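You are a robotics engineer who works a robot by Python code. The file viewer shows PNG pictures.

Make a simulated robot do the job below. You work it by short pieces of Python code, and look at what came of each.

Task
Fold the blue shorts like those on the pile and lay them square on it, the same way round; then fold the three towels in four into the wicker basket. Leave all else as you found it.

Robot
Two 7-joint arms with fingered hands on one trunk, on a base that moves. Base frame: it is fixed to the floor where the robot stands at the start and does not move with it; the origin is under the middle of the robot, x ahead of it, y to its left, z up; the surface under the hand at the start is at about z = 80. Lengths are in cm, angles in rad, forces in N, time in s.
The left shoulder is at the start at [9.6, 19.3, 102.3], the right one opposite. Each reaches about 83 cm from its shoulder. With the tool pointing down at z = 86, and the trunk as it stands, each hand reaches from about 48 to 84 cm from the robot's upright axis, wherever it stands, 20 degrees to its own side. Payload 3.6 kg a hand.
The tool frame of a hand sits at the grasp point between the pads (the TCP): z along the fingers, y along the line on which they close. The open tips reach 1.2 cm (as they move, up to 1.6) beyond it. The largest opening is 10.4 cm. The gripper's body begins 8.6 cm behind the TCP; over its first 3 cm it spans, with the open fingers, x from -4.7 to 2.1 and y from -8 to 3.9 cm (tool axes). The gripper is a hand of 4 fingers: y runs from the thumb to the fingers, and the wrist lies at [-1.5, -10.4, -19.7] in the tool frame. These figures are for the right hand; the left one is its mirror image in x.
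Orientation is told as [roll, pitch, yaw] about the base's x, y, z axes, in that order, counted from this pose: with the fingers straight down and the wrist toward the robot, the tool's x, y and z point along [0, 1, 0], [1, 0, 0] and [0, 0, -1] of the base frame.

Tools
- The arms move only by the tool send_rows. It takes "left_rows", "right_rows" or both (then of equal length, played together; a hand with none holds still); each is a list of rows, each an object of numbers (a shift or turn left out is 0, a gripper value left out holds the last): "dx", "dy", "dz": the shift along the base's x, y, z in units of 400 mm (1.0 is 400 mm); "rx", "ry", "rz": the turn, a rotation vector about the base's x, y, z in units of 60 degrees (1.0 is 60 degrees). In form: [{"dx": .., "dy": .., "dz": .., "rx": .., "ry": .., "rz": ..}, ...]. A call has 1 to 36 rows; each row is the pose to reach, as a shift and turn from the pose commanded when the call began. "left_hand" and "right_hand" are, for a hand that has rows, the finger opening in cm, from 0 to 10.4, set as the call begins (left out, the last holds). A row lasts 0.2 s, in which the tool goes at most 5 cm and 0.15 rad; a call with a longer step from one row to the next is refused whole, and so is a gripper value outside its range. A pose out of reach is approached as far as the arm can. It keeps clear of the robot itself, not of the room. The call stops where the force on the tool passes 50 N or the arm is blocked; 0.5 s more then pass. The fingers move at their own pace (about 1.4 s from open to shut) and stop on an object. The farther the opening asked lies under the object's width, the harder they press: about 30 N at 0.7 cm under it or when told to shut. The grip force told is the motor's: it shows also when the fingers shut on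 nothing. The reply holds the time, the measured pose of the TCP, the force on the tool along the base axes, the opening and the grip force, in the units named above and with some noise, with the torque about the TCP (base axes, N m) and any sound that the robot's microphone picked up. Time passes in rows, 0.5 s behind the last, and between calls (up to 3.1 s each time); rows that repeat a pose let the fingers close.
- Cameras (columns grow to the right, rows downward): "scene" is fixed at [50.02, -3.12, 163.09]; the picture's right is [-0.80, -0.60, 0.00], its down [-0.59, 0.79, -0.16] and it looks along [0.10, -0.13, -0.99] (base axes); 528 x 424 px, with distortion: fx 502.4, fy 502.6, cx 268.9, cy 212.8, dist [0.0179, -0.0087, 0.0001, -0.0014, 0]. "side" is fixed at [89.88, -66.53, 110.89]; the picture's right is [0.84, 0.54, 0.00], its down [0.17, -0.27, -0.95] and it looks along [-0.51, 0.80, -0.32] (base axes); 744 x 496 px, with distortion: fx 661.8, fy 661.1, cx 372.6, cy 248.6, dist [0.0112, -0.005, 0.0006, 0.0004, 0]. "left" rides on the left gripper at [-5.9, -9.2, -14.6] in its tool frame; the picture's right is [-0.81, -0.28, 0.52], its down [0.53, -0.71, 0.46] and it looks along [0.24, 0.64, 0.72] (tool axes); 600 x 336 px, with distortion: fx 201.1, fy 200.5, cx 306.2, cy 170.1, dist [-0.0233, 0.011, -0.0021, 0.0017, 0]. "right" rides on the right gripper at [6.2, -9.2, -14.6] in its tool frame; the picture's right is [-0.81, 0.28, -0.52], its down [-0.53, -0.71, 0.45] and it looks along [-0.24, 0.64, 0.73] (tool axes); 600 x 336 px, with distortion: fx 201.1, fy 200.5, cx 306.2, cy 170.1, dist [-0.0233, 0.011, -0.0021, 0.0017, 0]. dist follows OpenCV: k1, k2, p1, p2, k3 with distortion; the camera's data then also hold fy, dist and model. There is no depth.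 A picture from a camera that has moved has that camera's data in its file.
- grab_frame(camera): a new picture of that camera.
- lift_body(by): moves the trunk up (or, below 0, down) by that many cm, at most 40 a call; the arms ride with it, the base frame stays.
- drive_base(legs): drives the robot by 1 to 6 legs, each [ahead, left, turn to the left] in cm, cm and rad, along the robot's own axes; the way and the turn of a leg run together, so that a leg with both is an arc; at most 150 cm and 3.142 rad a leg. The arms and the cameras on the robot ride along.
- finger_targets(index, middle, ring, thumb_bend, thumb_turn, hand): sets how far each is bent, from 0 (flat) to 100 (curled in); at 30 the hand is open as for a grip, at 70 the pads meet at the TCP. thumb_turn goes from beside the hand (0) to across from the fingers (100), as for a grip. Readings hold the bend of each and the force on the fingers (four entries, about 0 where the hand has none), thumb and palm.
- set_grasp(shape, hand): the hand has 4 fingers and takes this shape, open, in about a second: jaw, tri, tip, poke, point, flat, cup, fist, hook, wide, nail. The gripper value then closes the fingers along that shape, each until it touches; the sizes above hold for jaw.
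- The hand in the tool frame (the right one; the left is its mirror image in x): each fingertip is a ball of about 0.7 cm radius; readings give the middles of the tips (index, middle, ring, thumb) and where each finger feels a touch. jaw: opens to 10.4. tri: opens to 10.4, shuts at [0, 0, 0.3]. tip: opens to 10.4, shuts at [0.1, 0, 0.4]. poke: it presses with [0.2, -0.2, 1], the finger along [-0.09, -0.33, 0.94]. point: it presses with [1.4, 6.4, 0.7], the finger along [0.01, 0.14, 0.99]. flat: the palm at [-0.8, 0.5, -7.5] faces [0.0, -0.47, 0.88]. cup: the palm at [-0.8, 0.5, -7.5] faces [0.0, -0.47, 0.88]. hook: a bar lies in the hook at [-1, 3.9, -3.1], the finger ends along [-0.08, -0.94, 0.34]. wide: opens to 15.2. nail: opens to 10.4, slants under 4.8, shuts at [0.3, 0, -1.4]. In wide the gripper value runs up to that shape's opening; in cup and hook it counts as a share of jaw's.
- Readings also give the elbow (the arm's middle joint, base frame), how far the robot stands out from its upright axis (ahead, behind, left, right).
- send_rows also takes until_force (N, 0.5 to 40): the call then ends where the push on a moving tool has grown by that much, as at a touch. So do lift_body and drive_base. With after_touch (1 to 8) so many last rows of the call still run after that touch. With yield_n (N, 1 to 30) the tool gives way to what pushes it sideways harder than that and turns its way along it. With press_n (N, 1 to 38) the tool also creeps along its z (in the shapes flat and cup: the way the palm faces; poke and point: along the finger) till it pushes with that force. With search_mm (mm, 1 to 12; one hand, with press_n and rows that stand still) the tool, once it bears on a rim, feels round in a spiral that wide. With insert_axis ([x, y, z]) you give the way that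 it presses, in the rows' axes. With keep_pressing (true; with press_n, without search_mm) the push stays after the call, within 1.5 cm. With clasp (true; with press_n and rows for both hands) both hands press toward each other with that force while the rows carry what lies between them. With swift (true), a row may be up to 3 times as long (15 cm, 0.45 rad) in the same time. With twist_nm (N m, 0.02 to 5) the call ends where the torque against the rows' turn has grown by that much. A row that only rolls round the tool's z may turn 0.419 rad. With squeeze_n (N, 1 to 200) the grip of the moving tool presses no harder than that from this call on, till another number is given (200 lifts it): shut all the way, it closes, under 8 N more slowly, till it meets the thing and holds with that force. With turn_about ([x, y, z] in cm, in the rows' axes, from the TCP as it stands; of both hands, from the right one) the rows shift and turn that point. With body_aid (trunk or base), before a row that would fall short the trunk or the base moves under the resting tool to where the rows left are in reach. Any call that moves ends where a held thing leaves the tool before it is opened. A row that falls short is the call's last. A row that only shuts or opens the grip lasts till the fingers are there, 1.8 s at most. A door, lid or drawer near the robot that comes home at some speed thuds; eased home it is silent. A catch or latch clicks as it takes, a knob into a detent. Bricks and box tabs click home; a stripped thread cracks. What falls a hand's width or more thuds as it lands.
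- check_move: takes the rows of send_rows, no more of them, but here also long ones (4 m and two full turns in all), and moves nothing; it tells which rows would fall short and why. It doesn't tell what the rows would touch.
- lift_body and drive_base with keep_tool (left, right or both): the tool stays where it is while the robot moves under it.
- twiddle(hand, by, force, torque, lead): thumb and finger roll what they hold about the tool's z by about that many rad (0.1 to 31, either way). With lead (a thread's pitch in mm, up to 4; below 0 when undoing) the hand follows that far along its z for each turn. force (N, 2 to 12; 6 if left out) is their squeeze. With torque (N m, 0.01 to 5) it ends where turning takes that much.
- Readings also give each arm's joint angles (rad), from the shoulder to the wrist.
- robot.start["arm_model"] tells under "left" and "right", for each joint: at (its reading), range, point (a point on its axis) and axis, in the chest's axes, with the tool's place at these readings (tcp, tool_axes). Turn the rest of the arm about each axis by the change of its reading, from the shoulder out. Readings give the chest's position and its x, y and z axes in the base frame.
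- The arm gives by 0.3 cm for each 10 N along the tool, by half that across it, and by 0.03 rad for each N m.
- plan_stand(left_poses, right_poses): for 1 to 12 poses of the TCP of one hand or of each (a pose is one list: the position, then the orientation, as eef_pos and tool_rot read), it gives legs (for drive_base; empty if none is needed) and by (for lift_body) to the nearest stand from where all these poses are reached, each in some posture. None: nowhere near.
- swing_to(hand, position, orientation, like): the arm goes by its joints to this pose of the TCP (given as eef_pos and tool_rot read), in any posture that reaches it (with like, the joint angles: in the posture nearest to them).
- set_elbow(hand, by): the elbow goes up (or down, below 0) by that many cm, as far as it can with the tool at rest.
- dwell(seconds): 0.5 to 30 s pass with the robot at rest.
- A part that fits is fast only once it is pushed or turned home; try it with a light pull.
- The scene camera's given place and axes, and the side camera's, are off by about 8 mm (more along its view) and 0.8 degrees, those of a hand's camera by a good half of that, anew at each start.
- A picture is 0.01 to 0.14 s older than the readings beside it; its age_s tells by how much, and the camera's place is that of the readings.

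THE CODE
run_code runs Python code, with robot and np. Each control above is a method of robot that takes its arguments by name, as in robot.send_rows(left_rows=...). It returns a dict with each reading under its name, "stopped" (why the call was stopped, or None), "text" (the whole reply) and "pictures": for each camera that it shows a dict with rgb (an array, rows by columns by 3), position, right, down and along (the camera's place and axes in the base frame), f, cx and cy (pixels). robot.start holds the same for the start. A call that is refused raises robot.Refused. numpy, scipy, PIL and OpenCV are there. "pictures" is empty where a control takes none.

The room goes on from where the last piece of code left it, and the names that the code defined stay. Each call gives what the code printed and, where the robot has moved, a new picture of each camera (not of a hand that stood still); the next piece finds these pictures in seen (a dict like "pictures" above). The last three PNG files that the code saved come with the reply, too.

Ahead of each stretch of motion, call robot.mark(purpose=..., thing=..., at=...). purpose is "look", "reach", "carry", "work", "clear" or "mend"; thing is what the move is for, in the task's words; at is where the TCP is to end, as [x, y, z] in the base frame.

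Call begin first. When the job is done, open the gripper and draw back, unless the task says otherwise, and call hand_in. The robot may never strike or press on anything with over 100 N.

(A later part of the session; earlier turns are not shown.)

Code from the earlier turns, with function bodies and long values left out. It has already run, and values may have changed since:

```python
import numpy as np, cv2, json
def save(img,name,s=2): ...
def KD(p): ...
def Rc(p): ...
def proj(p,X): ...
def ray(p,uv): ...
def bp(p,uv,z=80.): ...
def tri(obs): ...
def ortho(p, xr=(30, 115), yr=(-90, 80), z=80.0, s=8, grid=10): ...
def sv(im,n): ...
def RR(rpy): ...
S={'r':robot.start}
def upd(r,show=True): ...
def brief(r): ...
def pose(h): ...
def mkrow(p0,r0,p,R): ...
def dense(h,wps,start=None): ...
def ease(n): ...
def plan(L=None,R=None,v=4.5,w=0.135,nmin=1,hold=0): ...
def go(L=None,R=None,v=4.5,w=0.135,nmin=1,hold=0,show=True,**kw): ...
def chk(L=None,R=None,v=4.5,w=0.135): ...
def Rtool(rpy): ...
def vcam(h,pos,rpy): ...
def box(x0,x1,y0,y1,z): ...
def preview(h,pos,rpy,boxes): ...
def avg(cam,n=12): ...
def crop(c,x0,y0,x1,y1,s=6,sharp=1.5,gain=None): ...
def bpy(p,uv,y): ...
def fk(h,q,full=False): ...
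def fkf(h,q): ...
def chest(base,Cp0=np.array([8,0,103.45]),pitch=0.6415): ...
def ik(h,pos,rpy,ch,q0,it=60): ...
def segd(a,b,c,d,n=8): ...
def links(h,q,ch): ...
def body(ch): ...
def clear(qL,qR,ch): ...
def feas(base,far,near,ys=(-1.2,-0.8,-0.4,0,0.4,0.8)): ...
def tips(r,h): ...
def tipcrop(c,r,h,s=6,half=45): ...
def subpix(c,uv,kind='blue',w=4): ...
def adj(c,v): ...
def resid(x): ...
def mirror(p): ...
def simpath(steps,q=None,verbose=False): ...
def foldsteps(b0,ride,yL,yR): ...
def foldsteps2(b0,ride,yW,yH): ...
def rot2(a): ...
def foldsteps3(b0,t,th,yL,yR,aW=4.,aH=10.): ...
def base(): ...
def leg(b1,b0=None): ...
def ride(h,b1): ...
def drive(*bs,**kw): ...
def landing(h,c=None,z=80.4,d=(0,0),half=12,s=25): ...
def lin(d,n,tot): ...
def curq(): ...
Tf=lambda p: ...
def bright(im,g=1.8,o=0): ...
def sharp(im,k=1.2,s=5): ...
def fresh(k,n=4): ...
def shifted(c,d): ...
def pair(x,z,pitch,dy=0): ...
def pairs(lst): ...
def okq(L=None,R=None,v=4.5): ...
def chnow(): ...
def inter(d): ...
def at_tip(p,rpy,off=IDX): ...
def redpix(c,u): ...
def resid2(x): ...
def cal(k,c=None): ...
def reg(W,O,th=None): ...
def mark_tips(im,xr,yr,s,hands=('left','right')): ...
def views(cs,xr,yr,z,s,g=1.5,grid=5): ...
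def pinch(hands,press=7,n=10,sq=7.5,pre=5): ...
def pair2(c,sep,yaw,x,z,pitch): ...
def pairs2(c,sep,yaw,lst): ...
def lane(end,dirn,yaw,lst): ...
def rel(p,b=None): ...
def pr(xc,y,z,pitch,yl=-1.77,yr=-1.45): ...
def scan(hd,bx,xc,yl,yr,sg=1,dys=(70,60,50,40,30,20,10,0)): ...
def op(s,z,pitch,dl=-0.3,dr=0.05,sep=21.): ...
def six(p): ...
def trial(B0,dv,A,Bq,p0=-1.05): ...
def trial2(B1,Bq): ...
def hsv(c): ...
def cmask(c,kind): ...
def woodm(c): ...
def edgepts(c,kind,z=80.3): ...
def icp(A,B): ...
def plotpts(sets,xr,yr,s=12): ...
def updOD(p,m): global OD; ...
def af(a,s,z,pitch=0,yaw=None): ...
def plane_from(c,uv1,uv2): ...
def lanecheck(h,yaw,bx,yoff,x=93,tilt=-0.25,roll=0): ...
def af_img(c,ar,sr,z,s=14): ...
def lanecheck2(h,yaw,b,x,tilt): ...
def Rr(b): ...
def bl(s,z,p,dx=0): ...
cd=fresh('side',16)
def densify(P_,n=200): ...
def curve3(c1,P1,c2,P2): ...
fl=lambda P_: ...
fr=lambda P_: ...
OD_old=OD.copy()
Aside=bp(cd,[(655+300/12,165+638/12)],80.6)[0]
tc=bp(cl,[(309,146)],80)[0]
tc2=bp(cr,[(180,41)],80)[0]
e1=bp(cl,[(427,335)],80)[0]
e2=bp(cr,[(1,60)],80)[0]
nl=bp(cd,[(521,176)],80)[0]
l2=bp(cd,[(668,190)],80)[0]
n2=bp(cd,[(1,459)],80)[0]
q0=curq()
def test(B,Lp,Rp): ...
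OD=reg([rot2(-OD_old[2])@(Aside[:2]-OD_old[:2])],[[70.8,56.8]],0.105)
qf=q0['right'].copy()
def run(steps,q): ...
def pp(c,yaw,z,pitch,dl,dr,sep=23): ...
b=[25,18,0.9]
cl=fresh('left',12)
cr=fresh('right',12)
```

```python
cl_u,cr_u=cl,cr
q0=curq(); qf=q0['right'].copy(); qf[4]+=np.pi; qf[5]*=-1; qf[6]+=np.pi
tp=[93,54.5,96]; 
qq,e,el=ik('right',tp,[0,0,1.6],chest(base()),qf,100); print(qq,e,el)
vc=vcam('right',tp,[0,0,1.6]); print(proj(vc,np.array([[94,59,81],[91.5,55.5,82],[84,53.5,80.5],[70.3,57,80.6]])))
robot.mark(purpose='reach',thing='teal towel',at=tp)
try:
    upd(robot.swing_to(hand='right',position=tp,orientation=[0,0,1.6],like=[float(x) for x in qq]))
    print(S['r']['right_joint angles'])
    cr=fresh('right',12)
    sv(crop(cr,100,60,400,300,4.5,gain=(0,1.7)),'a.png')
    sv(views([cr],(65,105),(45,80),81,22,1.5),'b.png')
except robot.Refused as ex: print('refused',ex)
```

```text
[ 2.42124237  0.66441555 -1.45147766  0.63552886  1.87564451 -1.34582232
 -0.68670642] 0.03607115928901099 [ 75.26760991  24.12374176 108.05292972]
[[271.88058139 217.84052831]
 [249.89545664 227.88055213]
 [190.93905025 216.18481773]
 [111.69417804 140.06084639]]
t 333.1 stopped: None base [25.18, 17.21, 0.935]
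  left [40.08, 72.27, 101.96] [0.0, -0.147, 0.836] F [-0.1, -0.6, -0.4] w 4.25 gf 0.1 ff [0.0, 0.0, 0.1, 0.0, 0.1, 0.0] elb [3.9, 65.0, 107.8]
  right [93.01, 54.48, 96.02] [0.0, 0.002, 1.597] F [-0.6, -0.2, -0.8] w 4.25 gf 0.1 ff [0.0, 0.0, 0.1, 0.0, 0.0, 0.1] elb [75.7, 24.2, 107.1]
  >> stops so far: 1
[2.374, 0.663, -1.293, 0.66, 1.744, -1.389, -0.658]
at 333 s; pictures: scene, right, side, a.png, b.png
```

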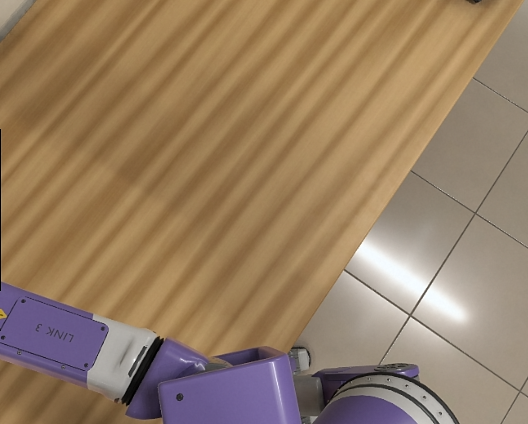

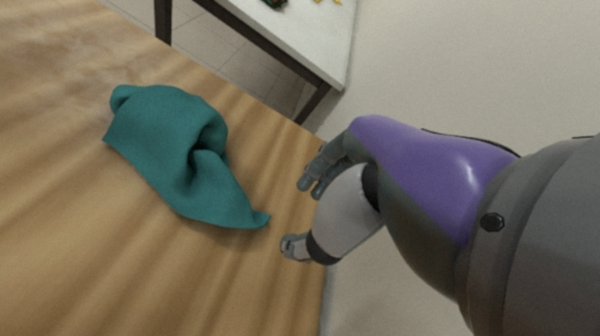

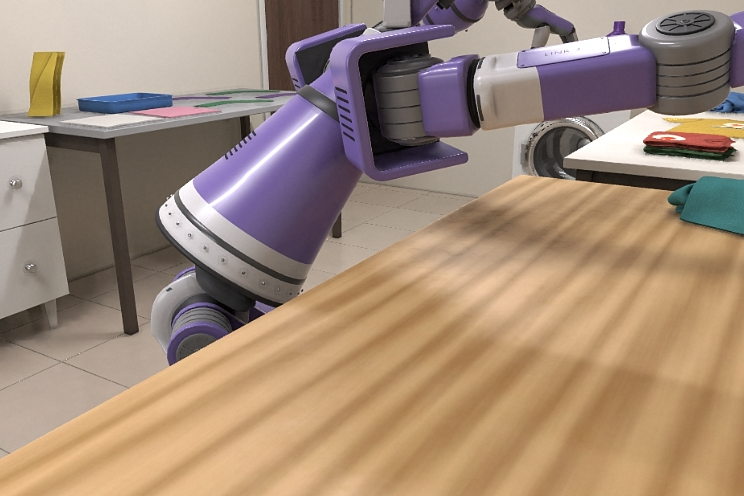

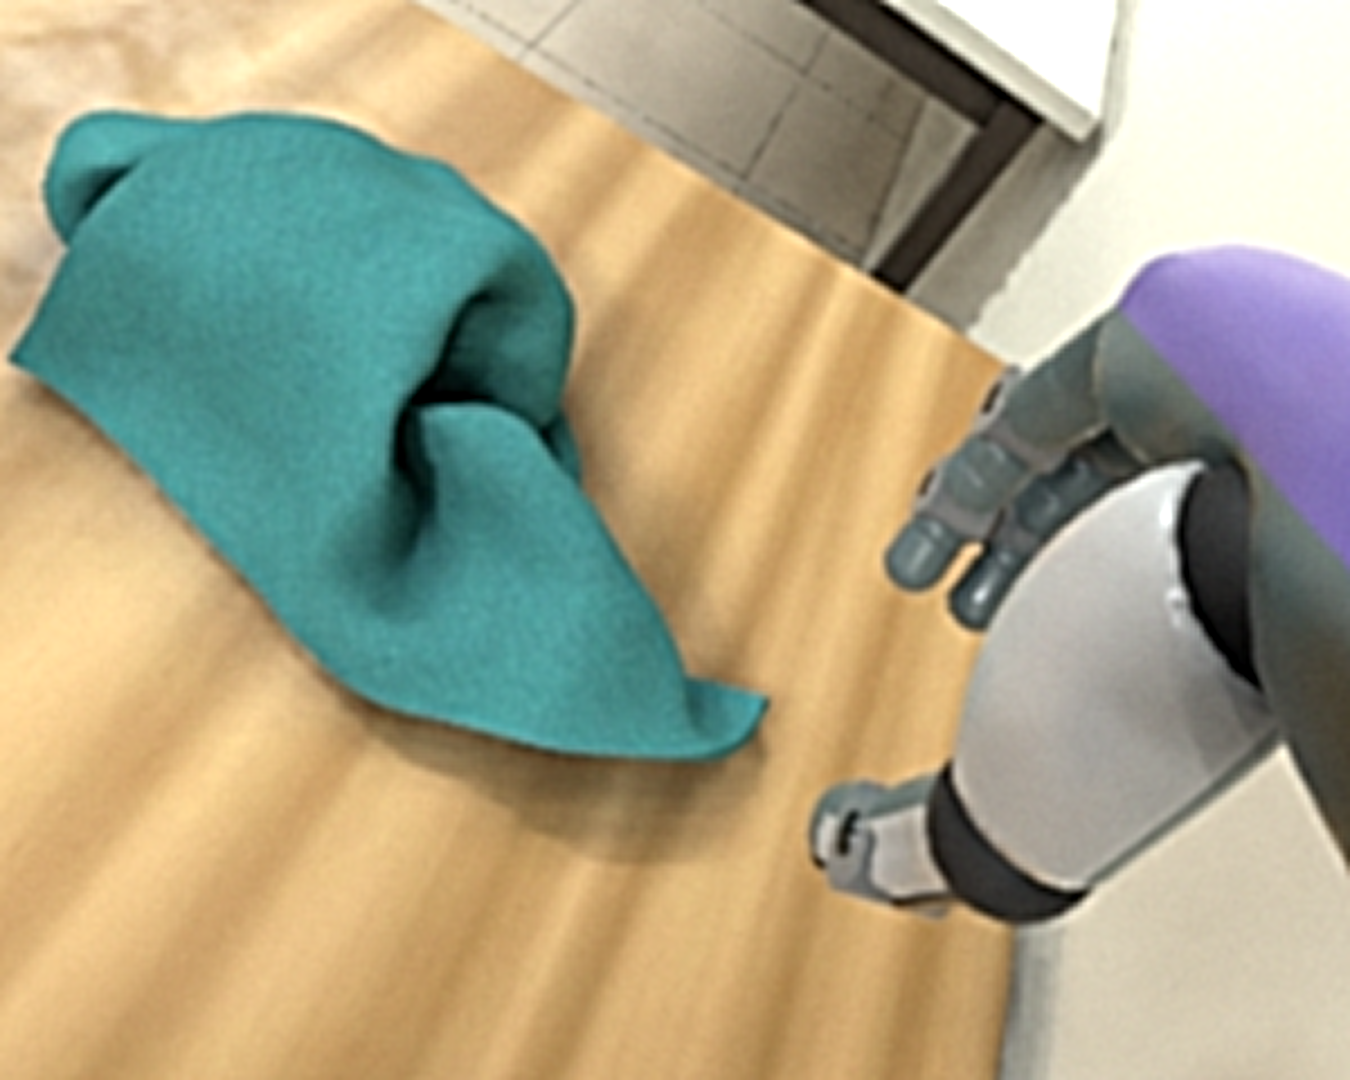

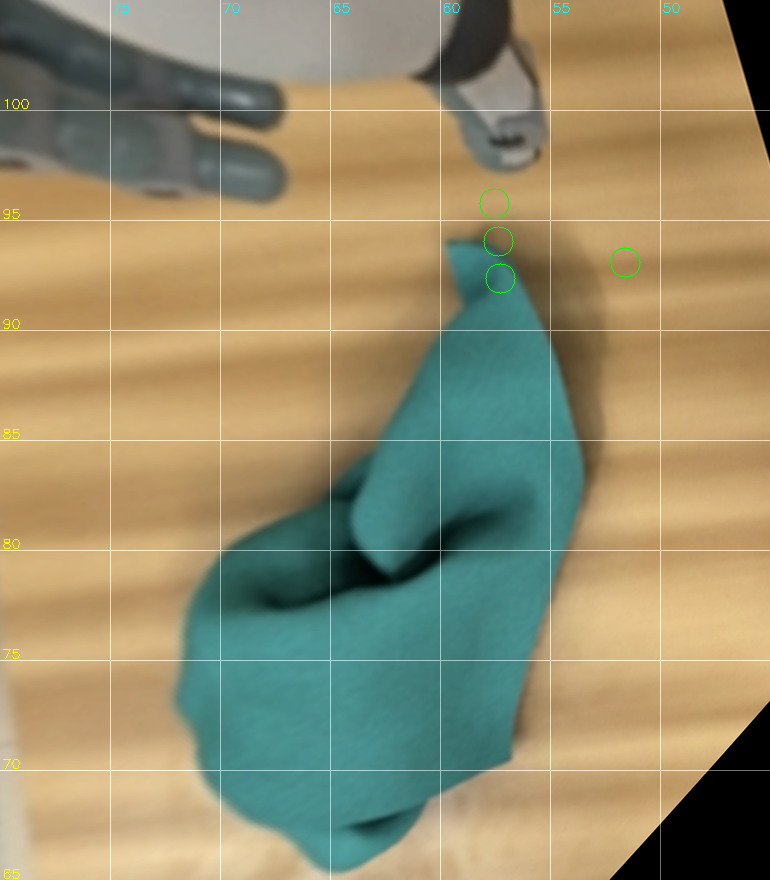

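```python
cr_v=cr
print('B',tri([(cr_v,(270,216)),(cl_u,(547,19))]))
print('A',tri([(cr_v,(102.5,140)),(cl_u,(555,113)),(cr_u,(200,187))]))
L=[([58,63,96],[0.1,0,0.45]),([72.6,56.3,88],[0.3,0,0.0])]
R=[([92.6,56.5,91],[0,0,1.62]),([92.2,57.5,86.5],[0,0,1.65])]
m=okq(L,R); print(m)
robot.mark(purpose='reach',thing='teal towel',at=[73.2,57.6,82])
if m.startswith('every'):
    go(L,R,left_hand=3.8,right_hand=5.8)
    cl=fresh('left',12); cr=fresh('right',12)
    sv(np.vstack([crop(cl,200,80,500,300,4,gain=(0,1.7)),crop(cr,80,80,380,300,4,gain=(0,1.7))]),'a.png')
    sv(views([cl,cr],(62,100),(48,75),80.7,24,1.5),'b.png')
```

```text
B (array([94.00747037, 59.50964918, 81.22830223]), [array([ 0.3, -0.3]), array([0.5, 0.1])])
A (array([70.30189287, 57.00336609, 80.57266828]), [array([-0.2, -0.4]), array([-0.4, -0. ]), array([0.1, 0.4])])
every row is in reach
t 335.7 stopped: None base [25.18, 17.22, 0.935]
  left [72.64, 56.32, 87.98] [0.302, 0.005, 0.0] F [-0.5, -0.7, 0.0] w 3.64 gf 0.1 ff [0.0, 0.0, 0.0, 0.0, 0.0, 0.0] elb [34.9, 61.1, 105.5]
  right [92.2, 57.46, 86.47] [0.003, 0.002, 1.649] F [0.0, -0.3, -0.3] w 5.62 gf 0.1 ff [0.0, 0.0, 0.0, 0.0, 0.0, 0.0] elb [75.5, 25.7, 102.7]
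  >> left joints allow a turn about the tool's z of: [1.047, -1.396] | right joints allow a turn about the tool's z of: [2.094, 0.0] | stops so far: 1
at 336 s; pictures: scene, right, left, side, a.png, b.png
```

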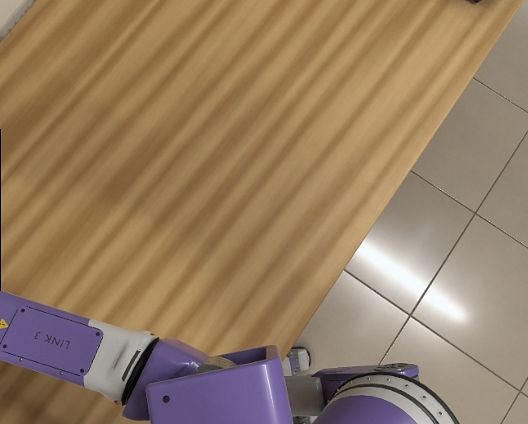

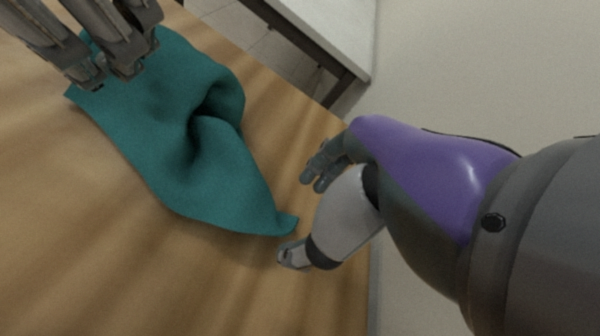

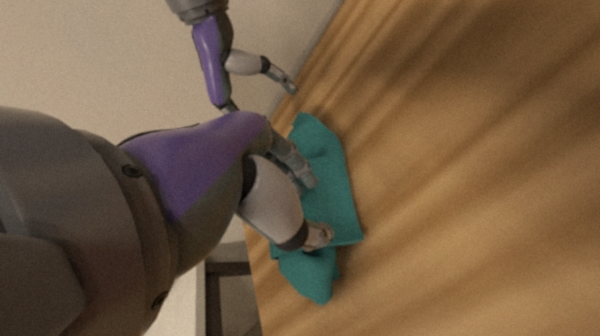

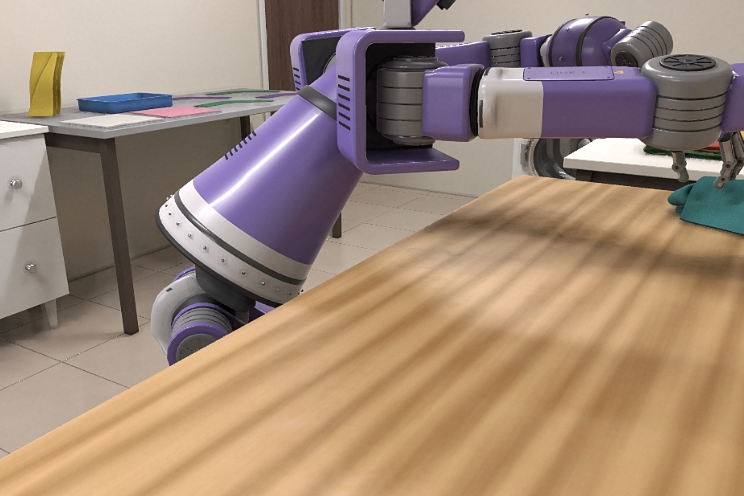

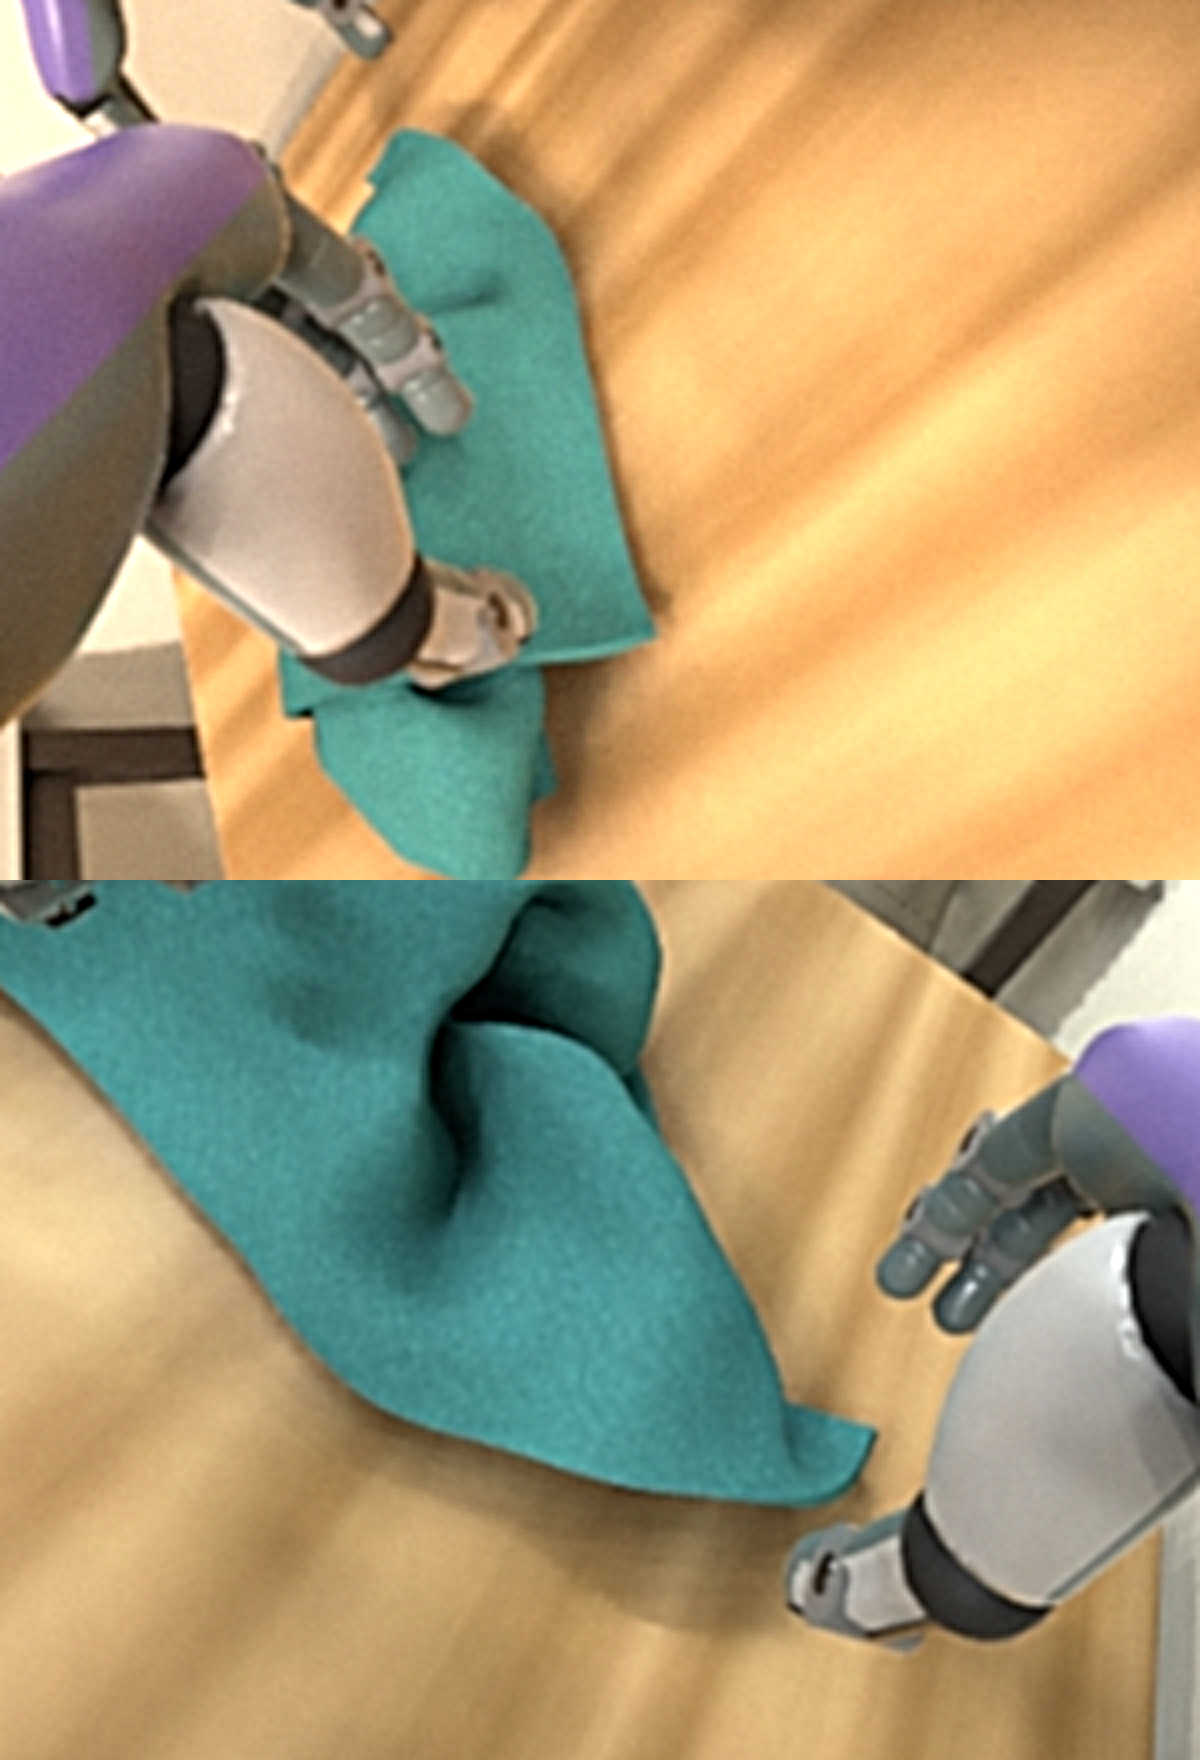

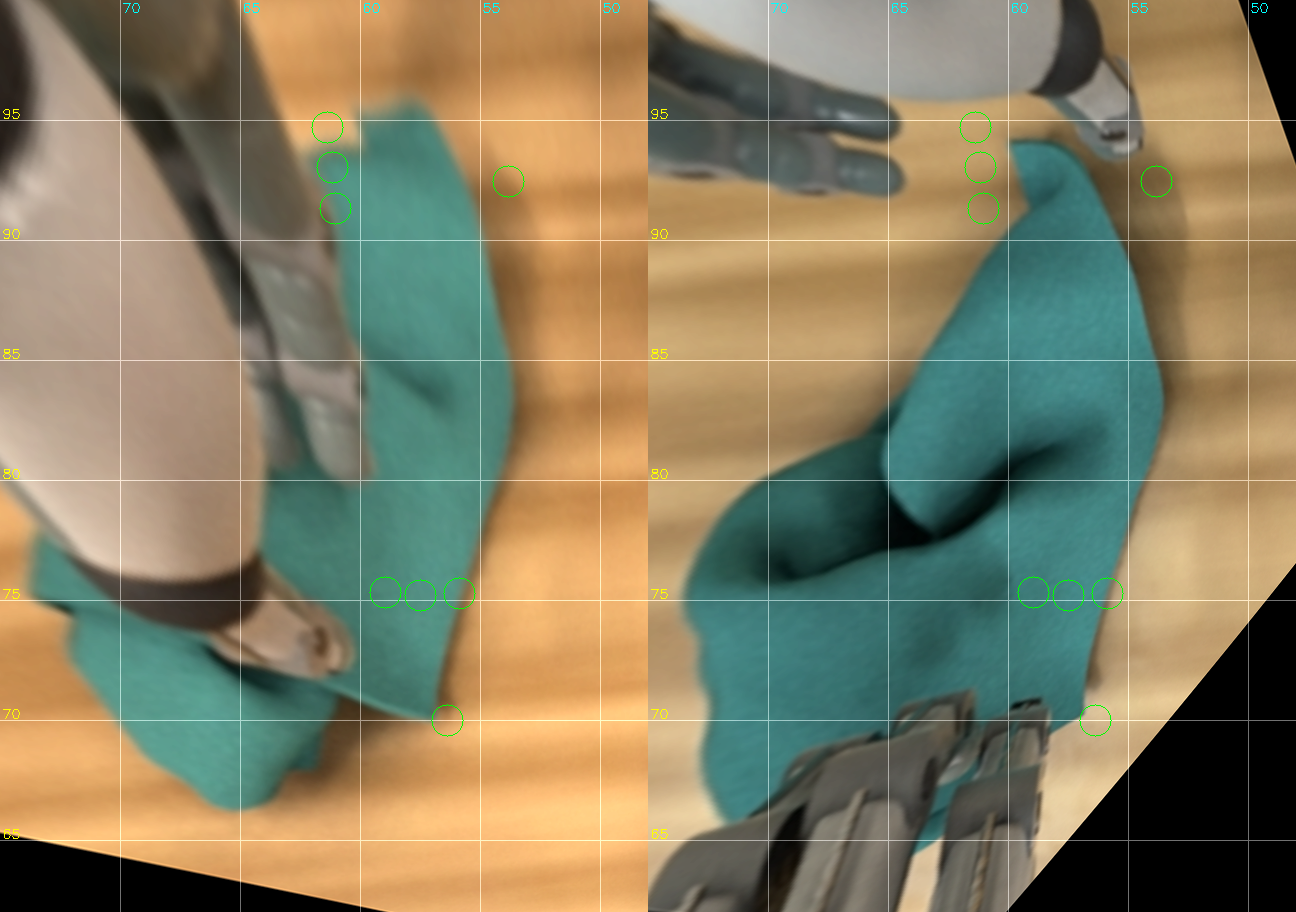

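```python
L=[([74.1,57.1,84.5],[0.3,0,-0.1]),([74.15,57.4,82.3],[0.3,0,-0.1])]
R=[([92.2,57.6,84.5],[0,0,1.65]),([92.2,57.6,82.2],[0,0,1.65])]
m=okq(L,R); print(m)
if m.startswith('every'):
    go(L,R,v=2.5)
    robot.mark(purpose='work',thing='teal towel',at=[92,57.6,88])
    pinch(['left','right'],pre=5,n=10)
    c1=fresh('left',4); c2=fresh('right',4)
    L=[([74.0,57.3,84],[0.25,0,-0.1]),([73.2,57.6,88],[0.15,0,-0.05])]
    R=[([92.2,57.6,84],[0,0,1.62]),([92.4,57.2,88],[0,0,1.5])]
    go(L,R,v=2,squeeze_n=22,left_hand=0,right_hand=0)
    cl=fresh('left',8); cr=fresh('right',8)
    sv(np.vstack([crop(c1,200,80,500,300,3,gain=(0,1.7)),crop(c2,80,80,380,300,3,gain=(0,1.7))]),'b.png')
    sv(np.vstack([crop(cl,150,20,550,320,3,gain=(0,1.7)),crop(cr,0,0,400,300,3,gain=(0,1.7))]),'a.png')
```

```text
every row is in reach
t 336.9 stopped: None base [25.17, 17.21, 0.935]
  left [74.14, 57.35, 82.49] [0.304, -0.007, -0.1] F [-0.1, -1.3, 2.8] w 3.64 gf 0.0 ff [0.0, 0.0, 0.0, 0.0, 0.0, 0.0] elb [35.1, 61.1, 101.7]
  right [92.19, 57.64, 82.16] [-0.005, -0.005, 1.649] F [-0.3, 0.1, -0.2] w 5.62 gf 0.0 ff [0.1, 0.0, 0.0, 0.0, 0.0, 0.1] elb [75.6, 25.3, 100.4]
  >> left joints allow a turn about the tool's z of: [1.047, -1.571] | right joints allow a turn about the tool's z of: [2.094, 0.0] | stops so far: 1
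pressed [('left', [74.11, 57.43, 82.17], [-0.5, -1.8, 4.6]), ('right', [92.12, 57.67, 81.19], [0.5, 0.8, 7.0])]
widths [0.0, 1.76]
t 342.0 stopped: None base [25.17, 17.22, 0.935]
  left [74.18, 57.57, 81.63] [0.302, -0.005, -0.103] F [1.2, -1.9, 5.4] w 0.0 gf 19.9 ff [0.0, 0.1, 0.0, 0.0, 0.0, 0.1] elb [35.1, 61.1, 101.2]
  right [92.2, 57.57, 80.99] [-0.003, -0.005, 1.656] F [-0.7, -1.3, 4.7] w 0.0 gf 19.8 ff [0.1, 0.0, 0.0, 0.1, 0.1, 0.1] elb [75.5, 25.5, 99.8]
  >> left joints allow a turn about the tool's z of: [0.873, -1.571] | right joints allow a turn about the tool's z of: [2.094, 0.0] | stops so far: 1
t 343.7 stopped: None base [25.18, 17.22, 0.935]
  left [73.18, 57.73, 87.62] [0.148, 0.002, -0.047] F [-0.2, -0.6, 0.0] w 0.0 gf 22.0 ff [0.1, 0.1, 0.0, 0.2, 0.1, 0.0] elb [34.4, 61.6, 103.4]
  right [92.41, 57.31, 87.64] [0.0, 0.002, 1.499] F [-0.3, -0.5, -0.2] w 0.04 gf 21.8 ff [0.0, 0.1, 0.0, 0.0, 0.1, 0.0] elb [76.2, 23.8, 102.7]
  >> left joints allow a turn about the tool's z of: [0.873, -1.571] | right joints allow a turn about the tool's z of: [1.92, -0.175] | stops so far: 1
at 344 s; pictures: scene, right, left, side, b.png, a.png
```

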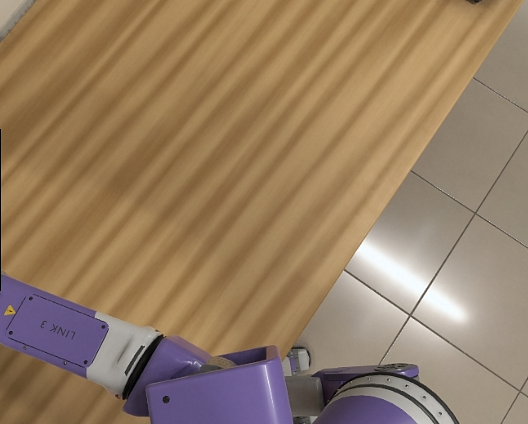

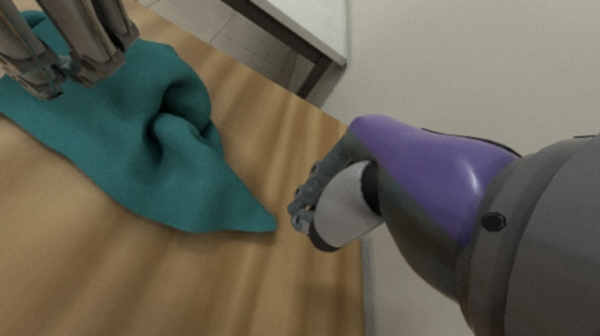

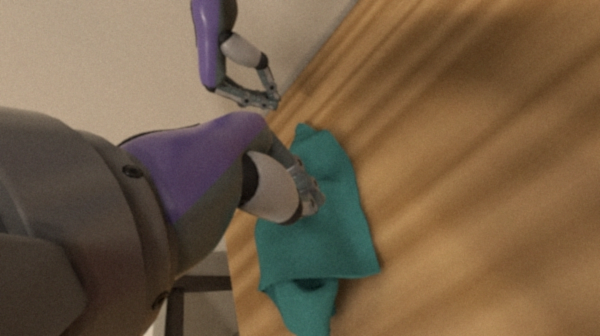

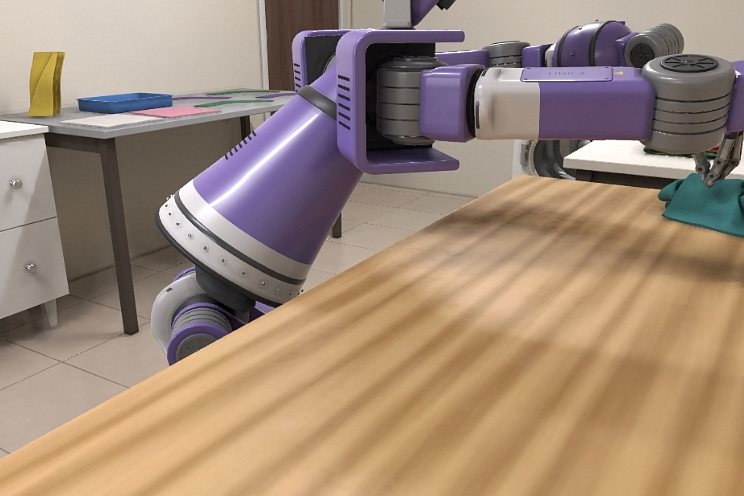

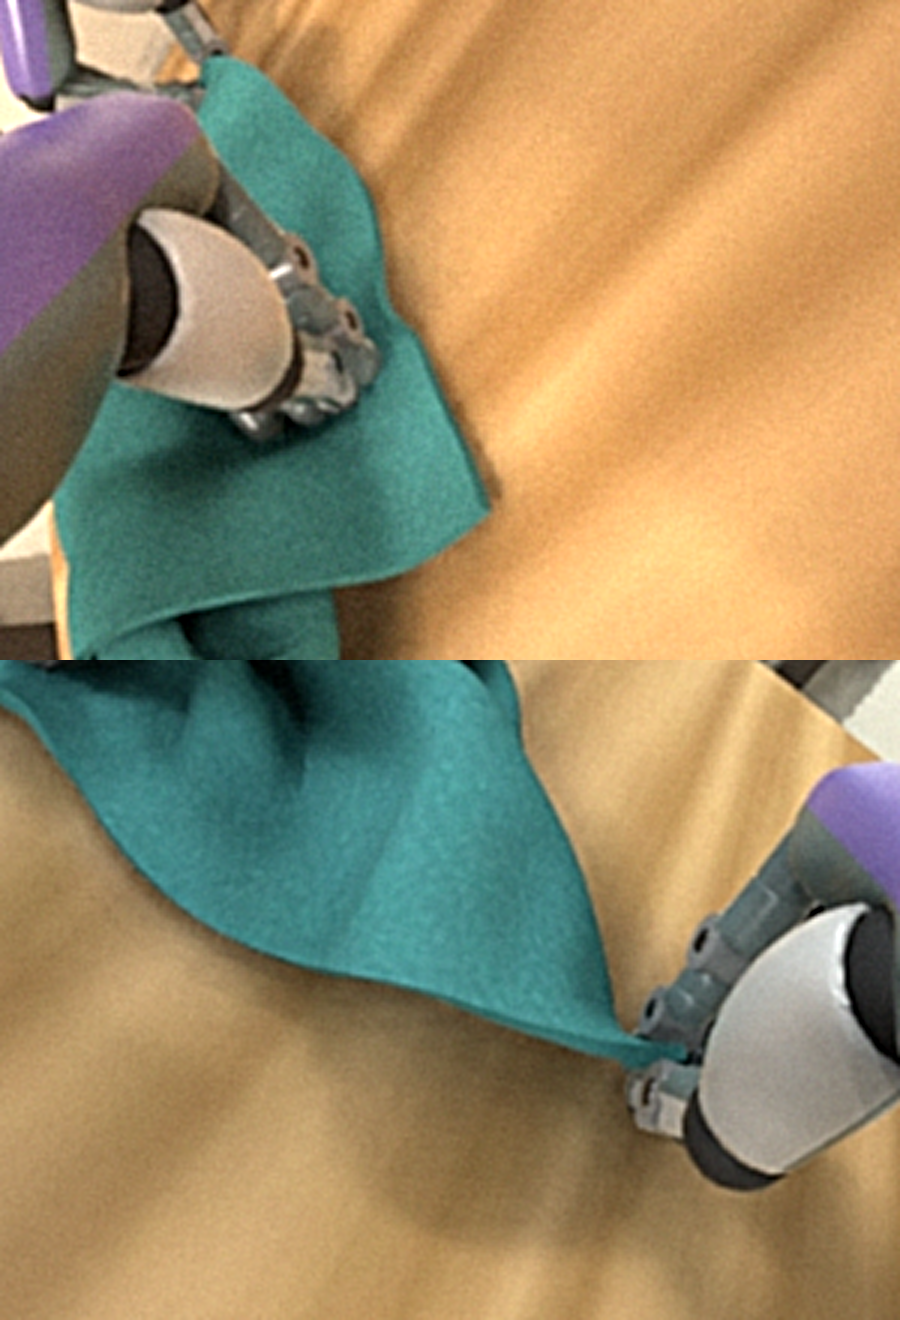

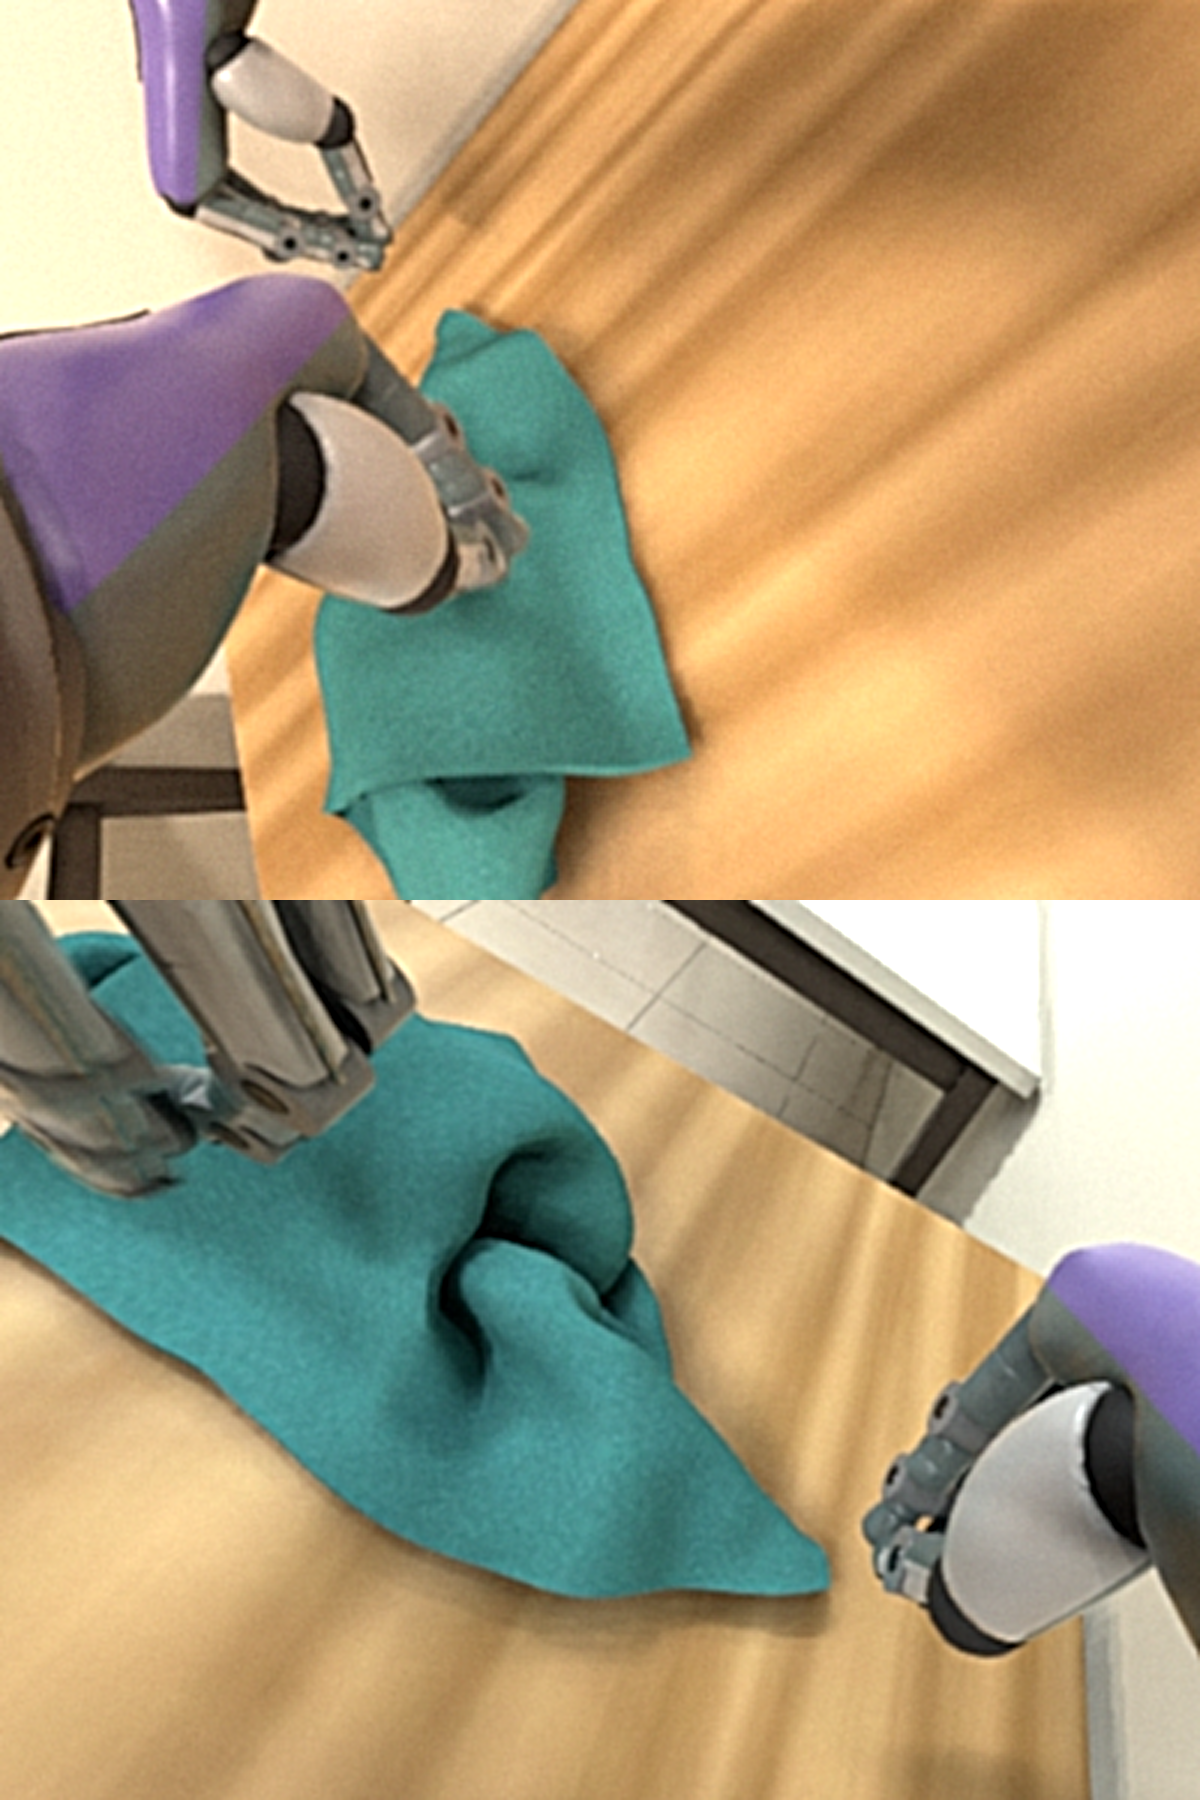

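```python
cl=fresh('left',12); cr=fresh('right',12); cd=fresh('side',8)
sv(views([cl,cr],(62,100),(46,74),80.6,24,1.6),'b.png')
sv(np.hstack([crop(cl,270,105,400,300,5,gain=(0,1.8)),crop(cr,130,85,325,280,5,gain=(0,1.9))]),'a.png')
sv(crop(cd,640,150,744,250,10,1.5,gain=(10,1.6)),'c.png')
print('A',tri([(cl,(380,271.5)),(cd,(661,214))]),bp(cl,[(380,271.5)],80.5))
print('B',tri([(cl,(299,123)),(cr,(276,229))]))
```

```text
A (array([67.32687599, 57.50061144, 80.52067005]), [array([-2.3, -2.1]), array([-1.6,  0.2])]) [[67.08275722 57.40823482 80.5       ]]
B (array([92.75591717, 57.40059961, 80.98463382]), [array([-0.1,  0.1]), array([-0.1,  0.2])])
at 348 s; pictures: b.png, a.png, c.png
```

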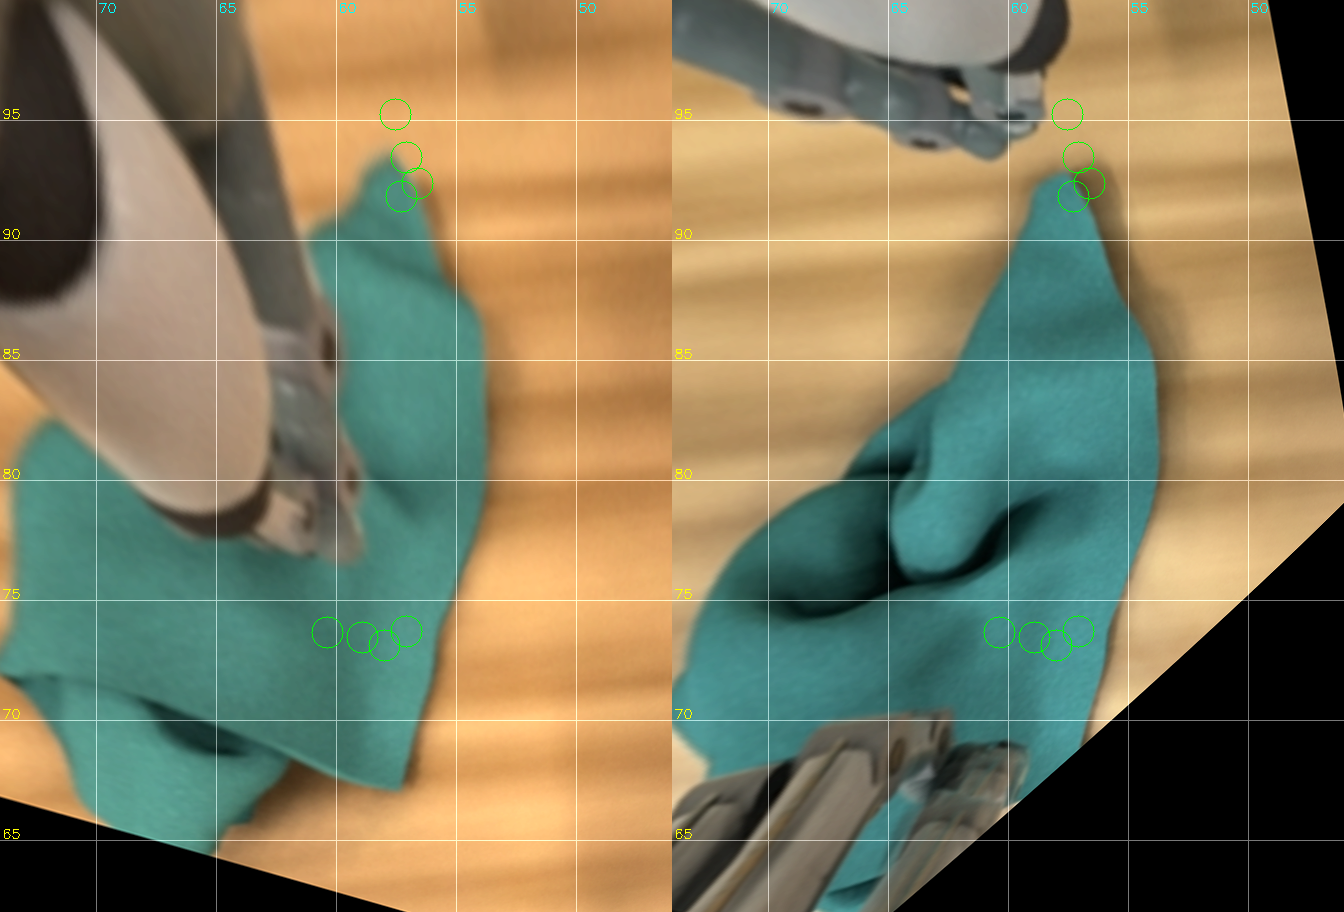

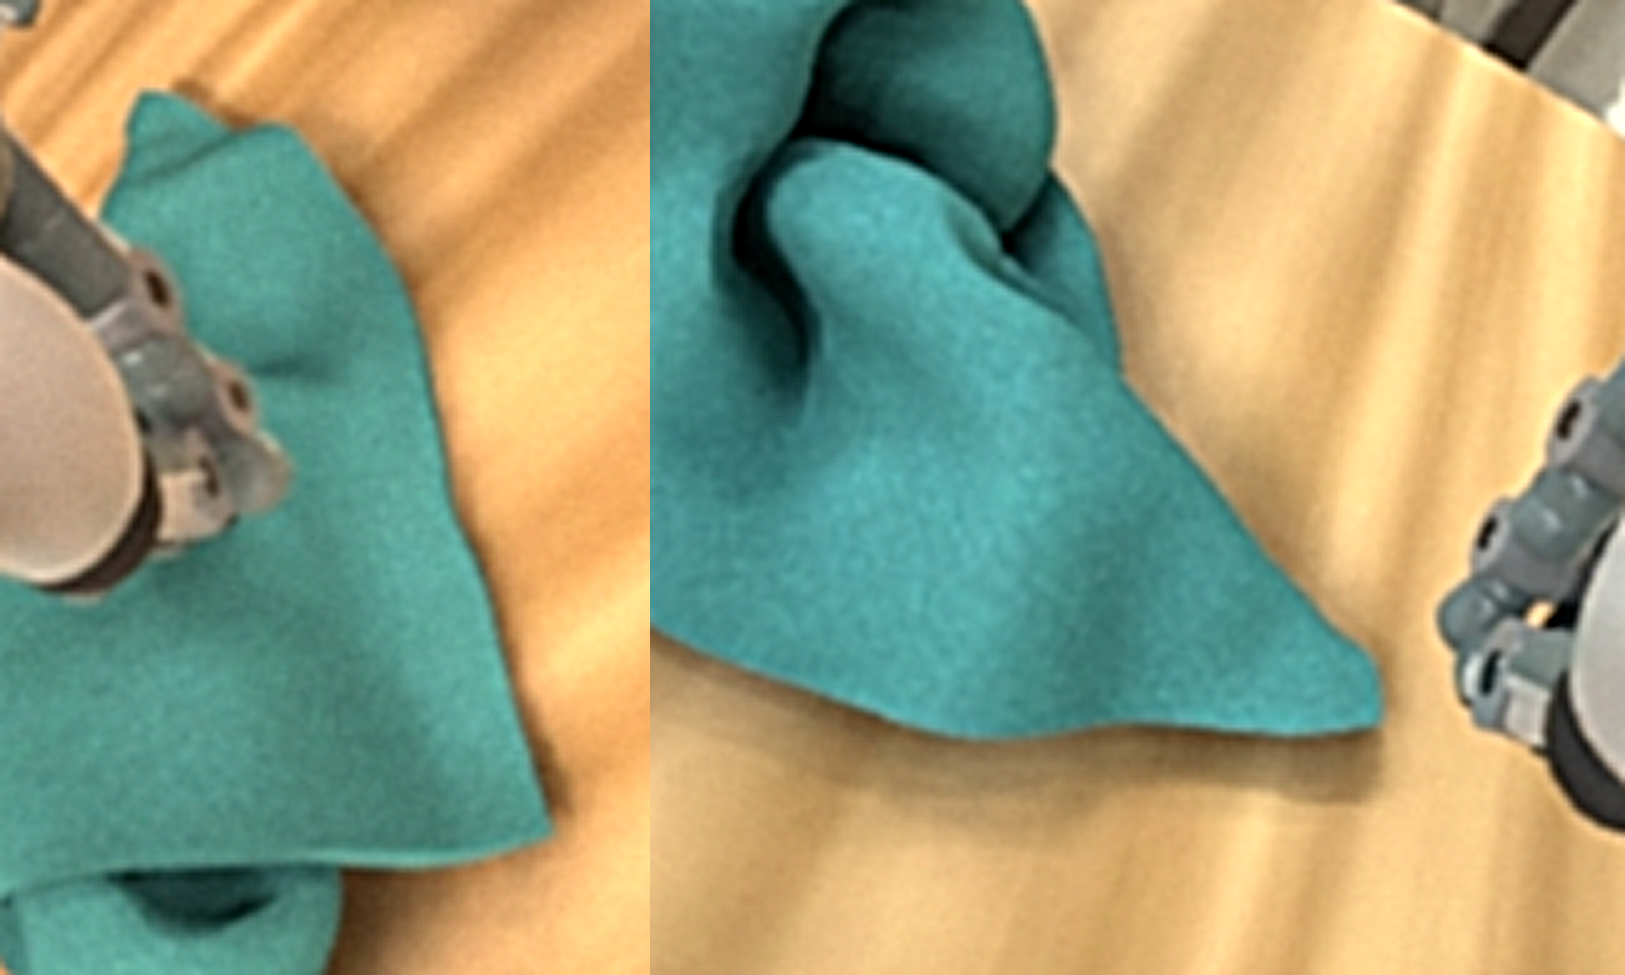

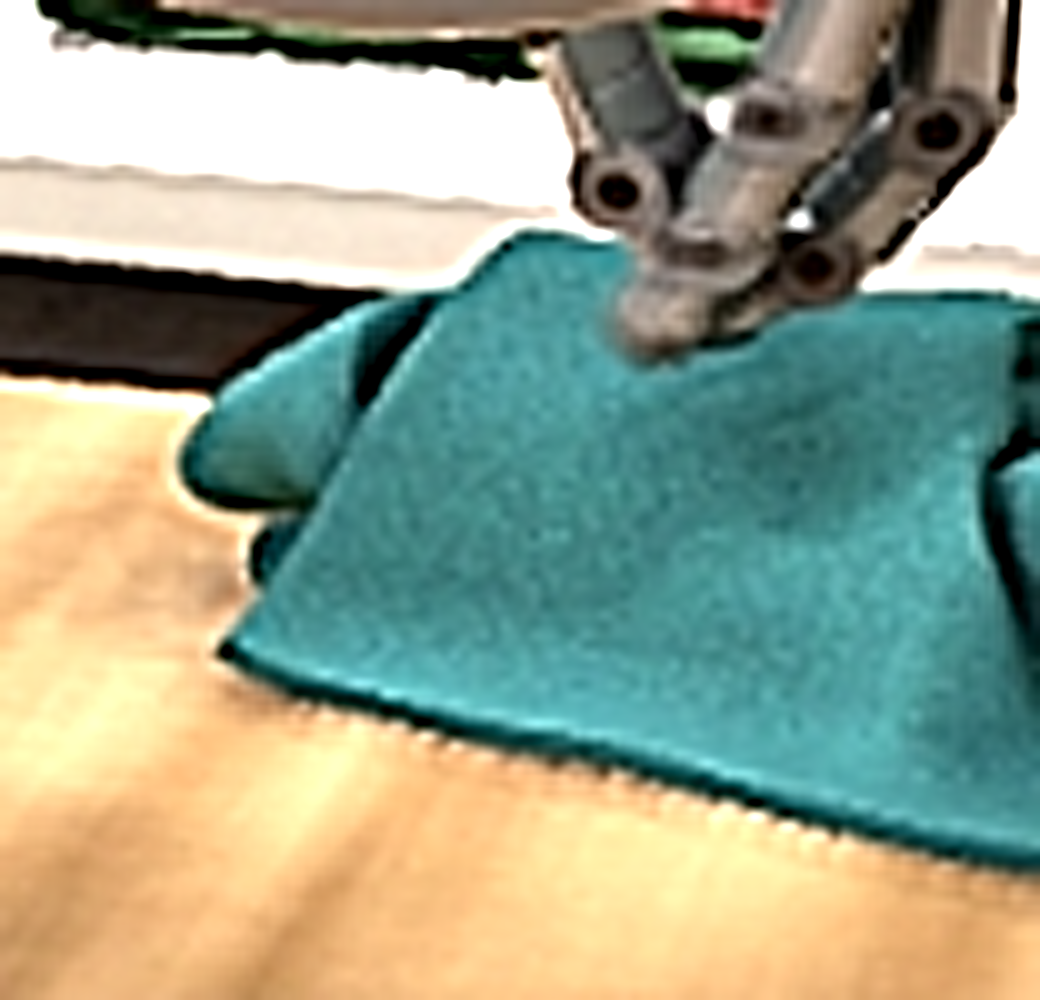

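```python
print(S['r']['left_fingertips'],S['r']['right_fingertips'])
L=[([70,56.5,89.5],[0.05,0,-0.1]),([66.5,56,89.5],[0,0,-0.2])]
R=[([90.5,57.1,88],[0,0,0.85]),([89.0,57.1,85.5],[0,0,0.5]),([88.9,57.1,82.4],[0,0,0.45])]
m=okq(L,R); print(m)
if m.startswith('every'):
    robot.mark(purpose='mend',thing='teal towel',at=R[-1][0])
    go(L,R,v=3,left_hand=3.4,right_hand=3.7)
    cl=fresh('left',6); cr=fresh('right',6)
    sv(np.hstack([crop(cl,250,60,450,300,4,gain=(0,1.8)),crop(cr,150,60,380,300,4,gain=(0,1.9))]),'a.png')
    sv(views([cl,cr],(62,100),(46,74),80.6,24,1.6),'b.png')
```

```text
[[-0.73, 0.55, 0.48], [1.15, 0.22, 0.32], [2.68, 0.35, 0.07], [0.22, -0.1, 0.23]] [[0.59, -0.08, 0.26], [-1.05, -0.16, 0.07], [-2.78, 0.4, 0.0], [-0.01, -0.71, 0.0]]
every row is in reach
t 352.2 stopped: None base [25.18, 17.22, 0.935]
  left [66.48, 55.98, 89.54] [-0.002, -0.005, -0.201] F [-0.3, -0.3, 0.1] w 3.56 gf 0.1 ff [0.1, 0.0, 0.0, 0.0, 0.1, 0.0] elb [28.7, 65.0, 102.8]
  right [88.87, 57.1, 82.41] [0.0, -0.004, 0.445] F [-1.0, -1.2, 1.3] w 3.53 gf 0.0 ff [0.1, 0.1, 0.0, 0.0, 0.0, 0.1] elb [76.6, 22.5, 102.7]
  >> left joints allow a turn about the tool's z of: [1.222, -2.094] | right joints allow a turn about the tool's z of: [1.222, -1.571] | stops so far: 1
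at 352 s; pictures: scene, right, left, side, a.png, b.png
```

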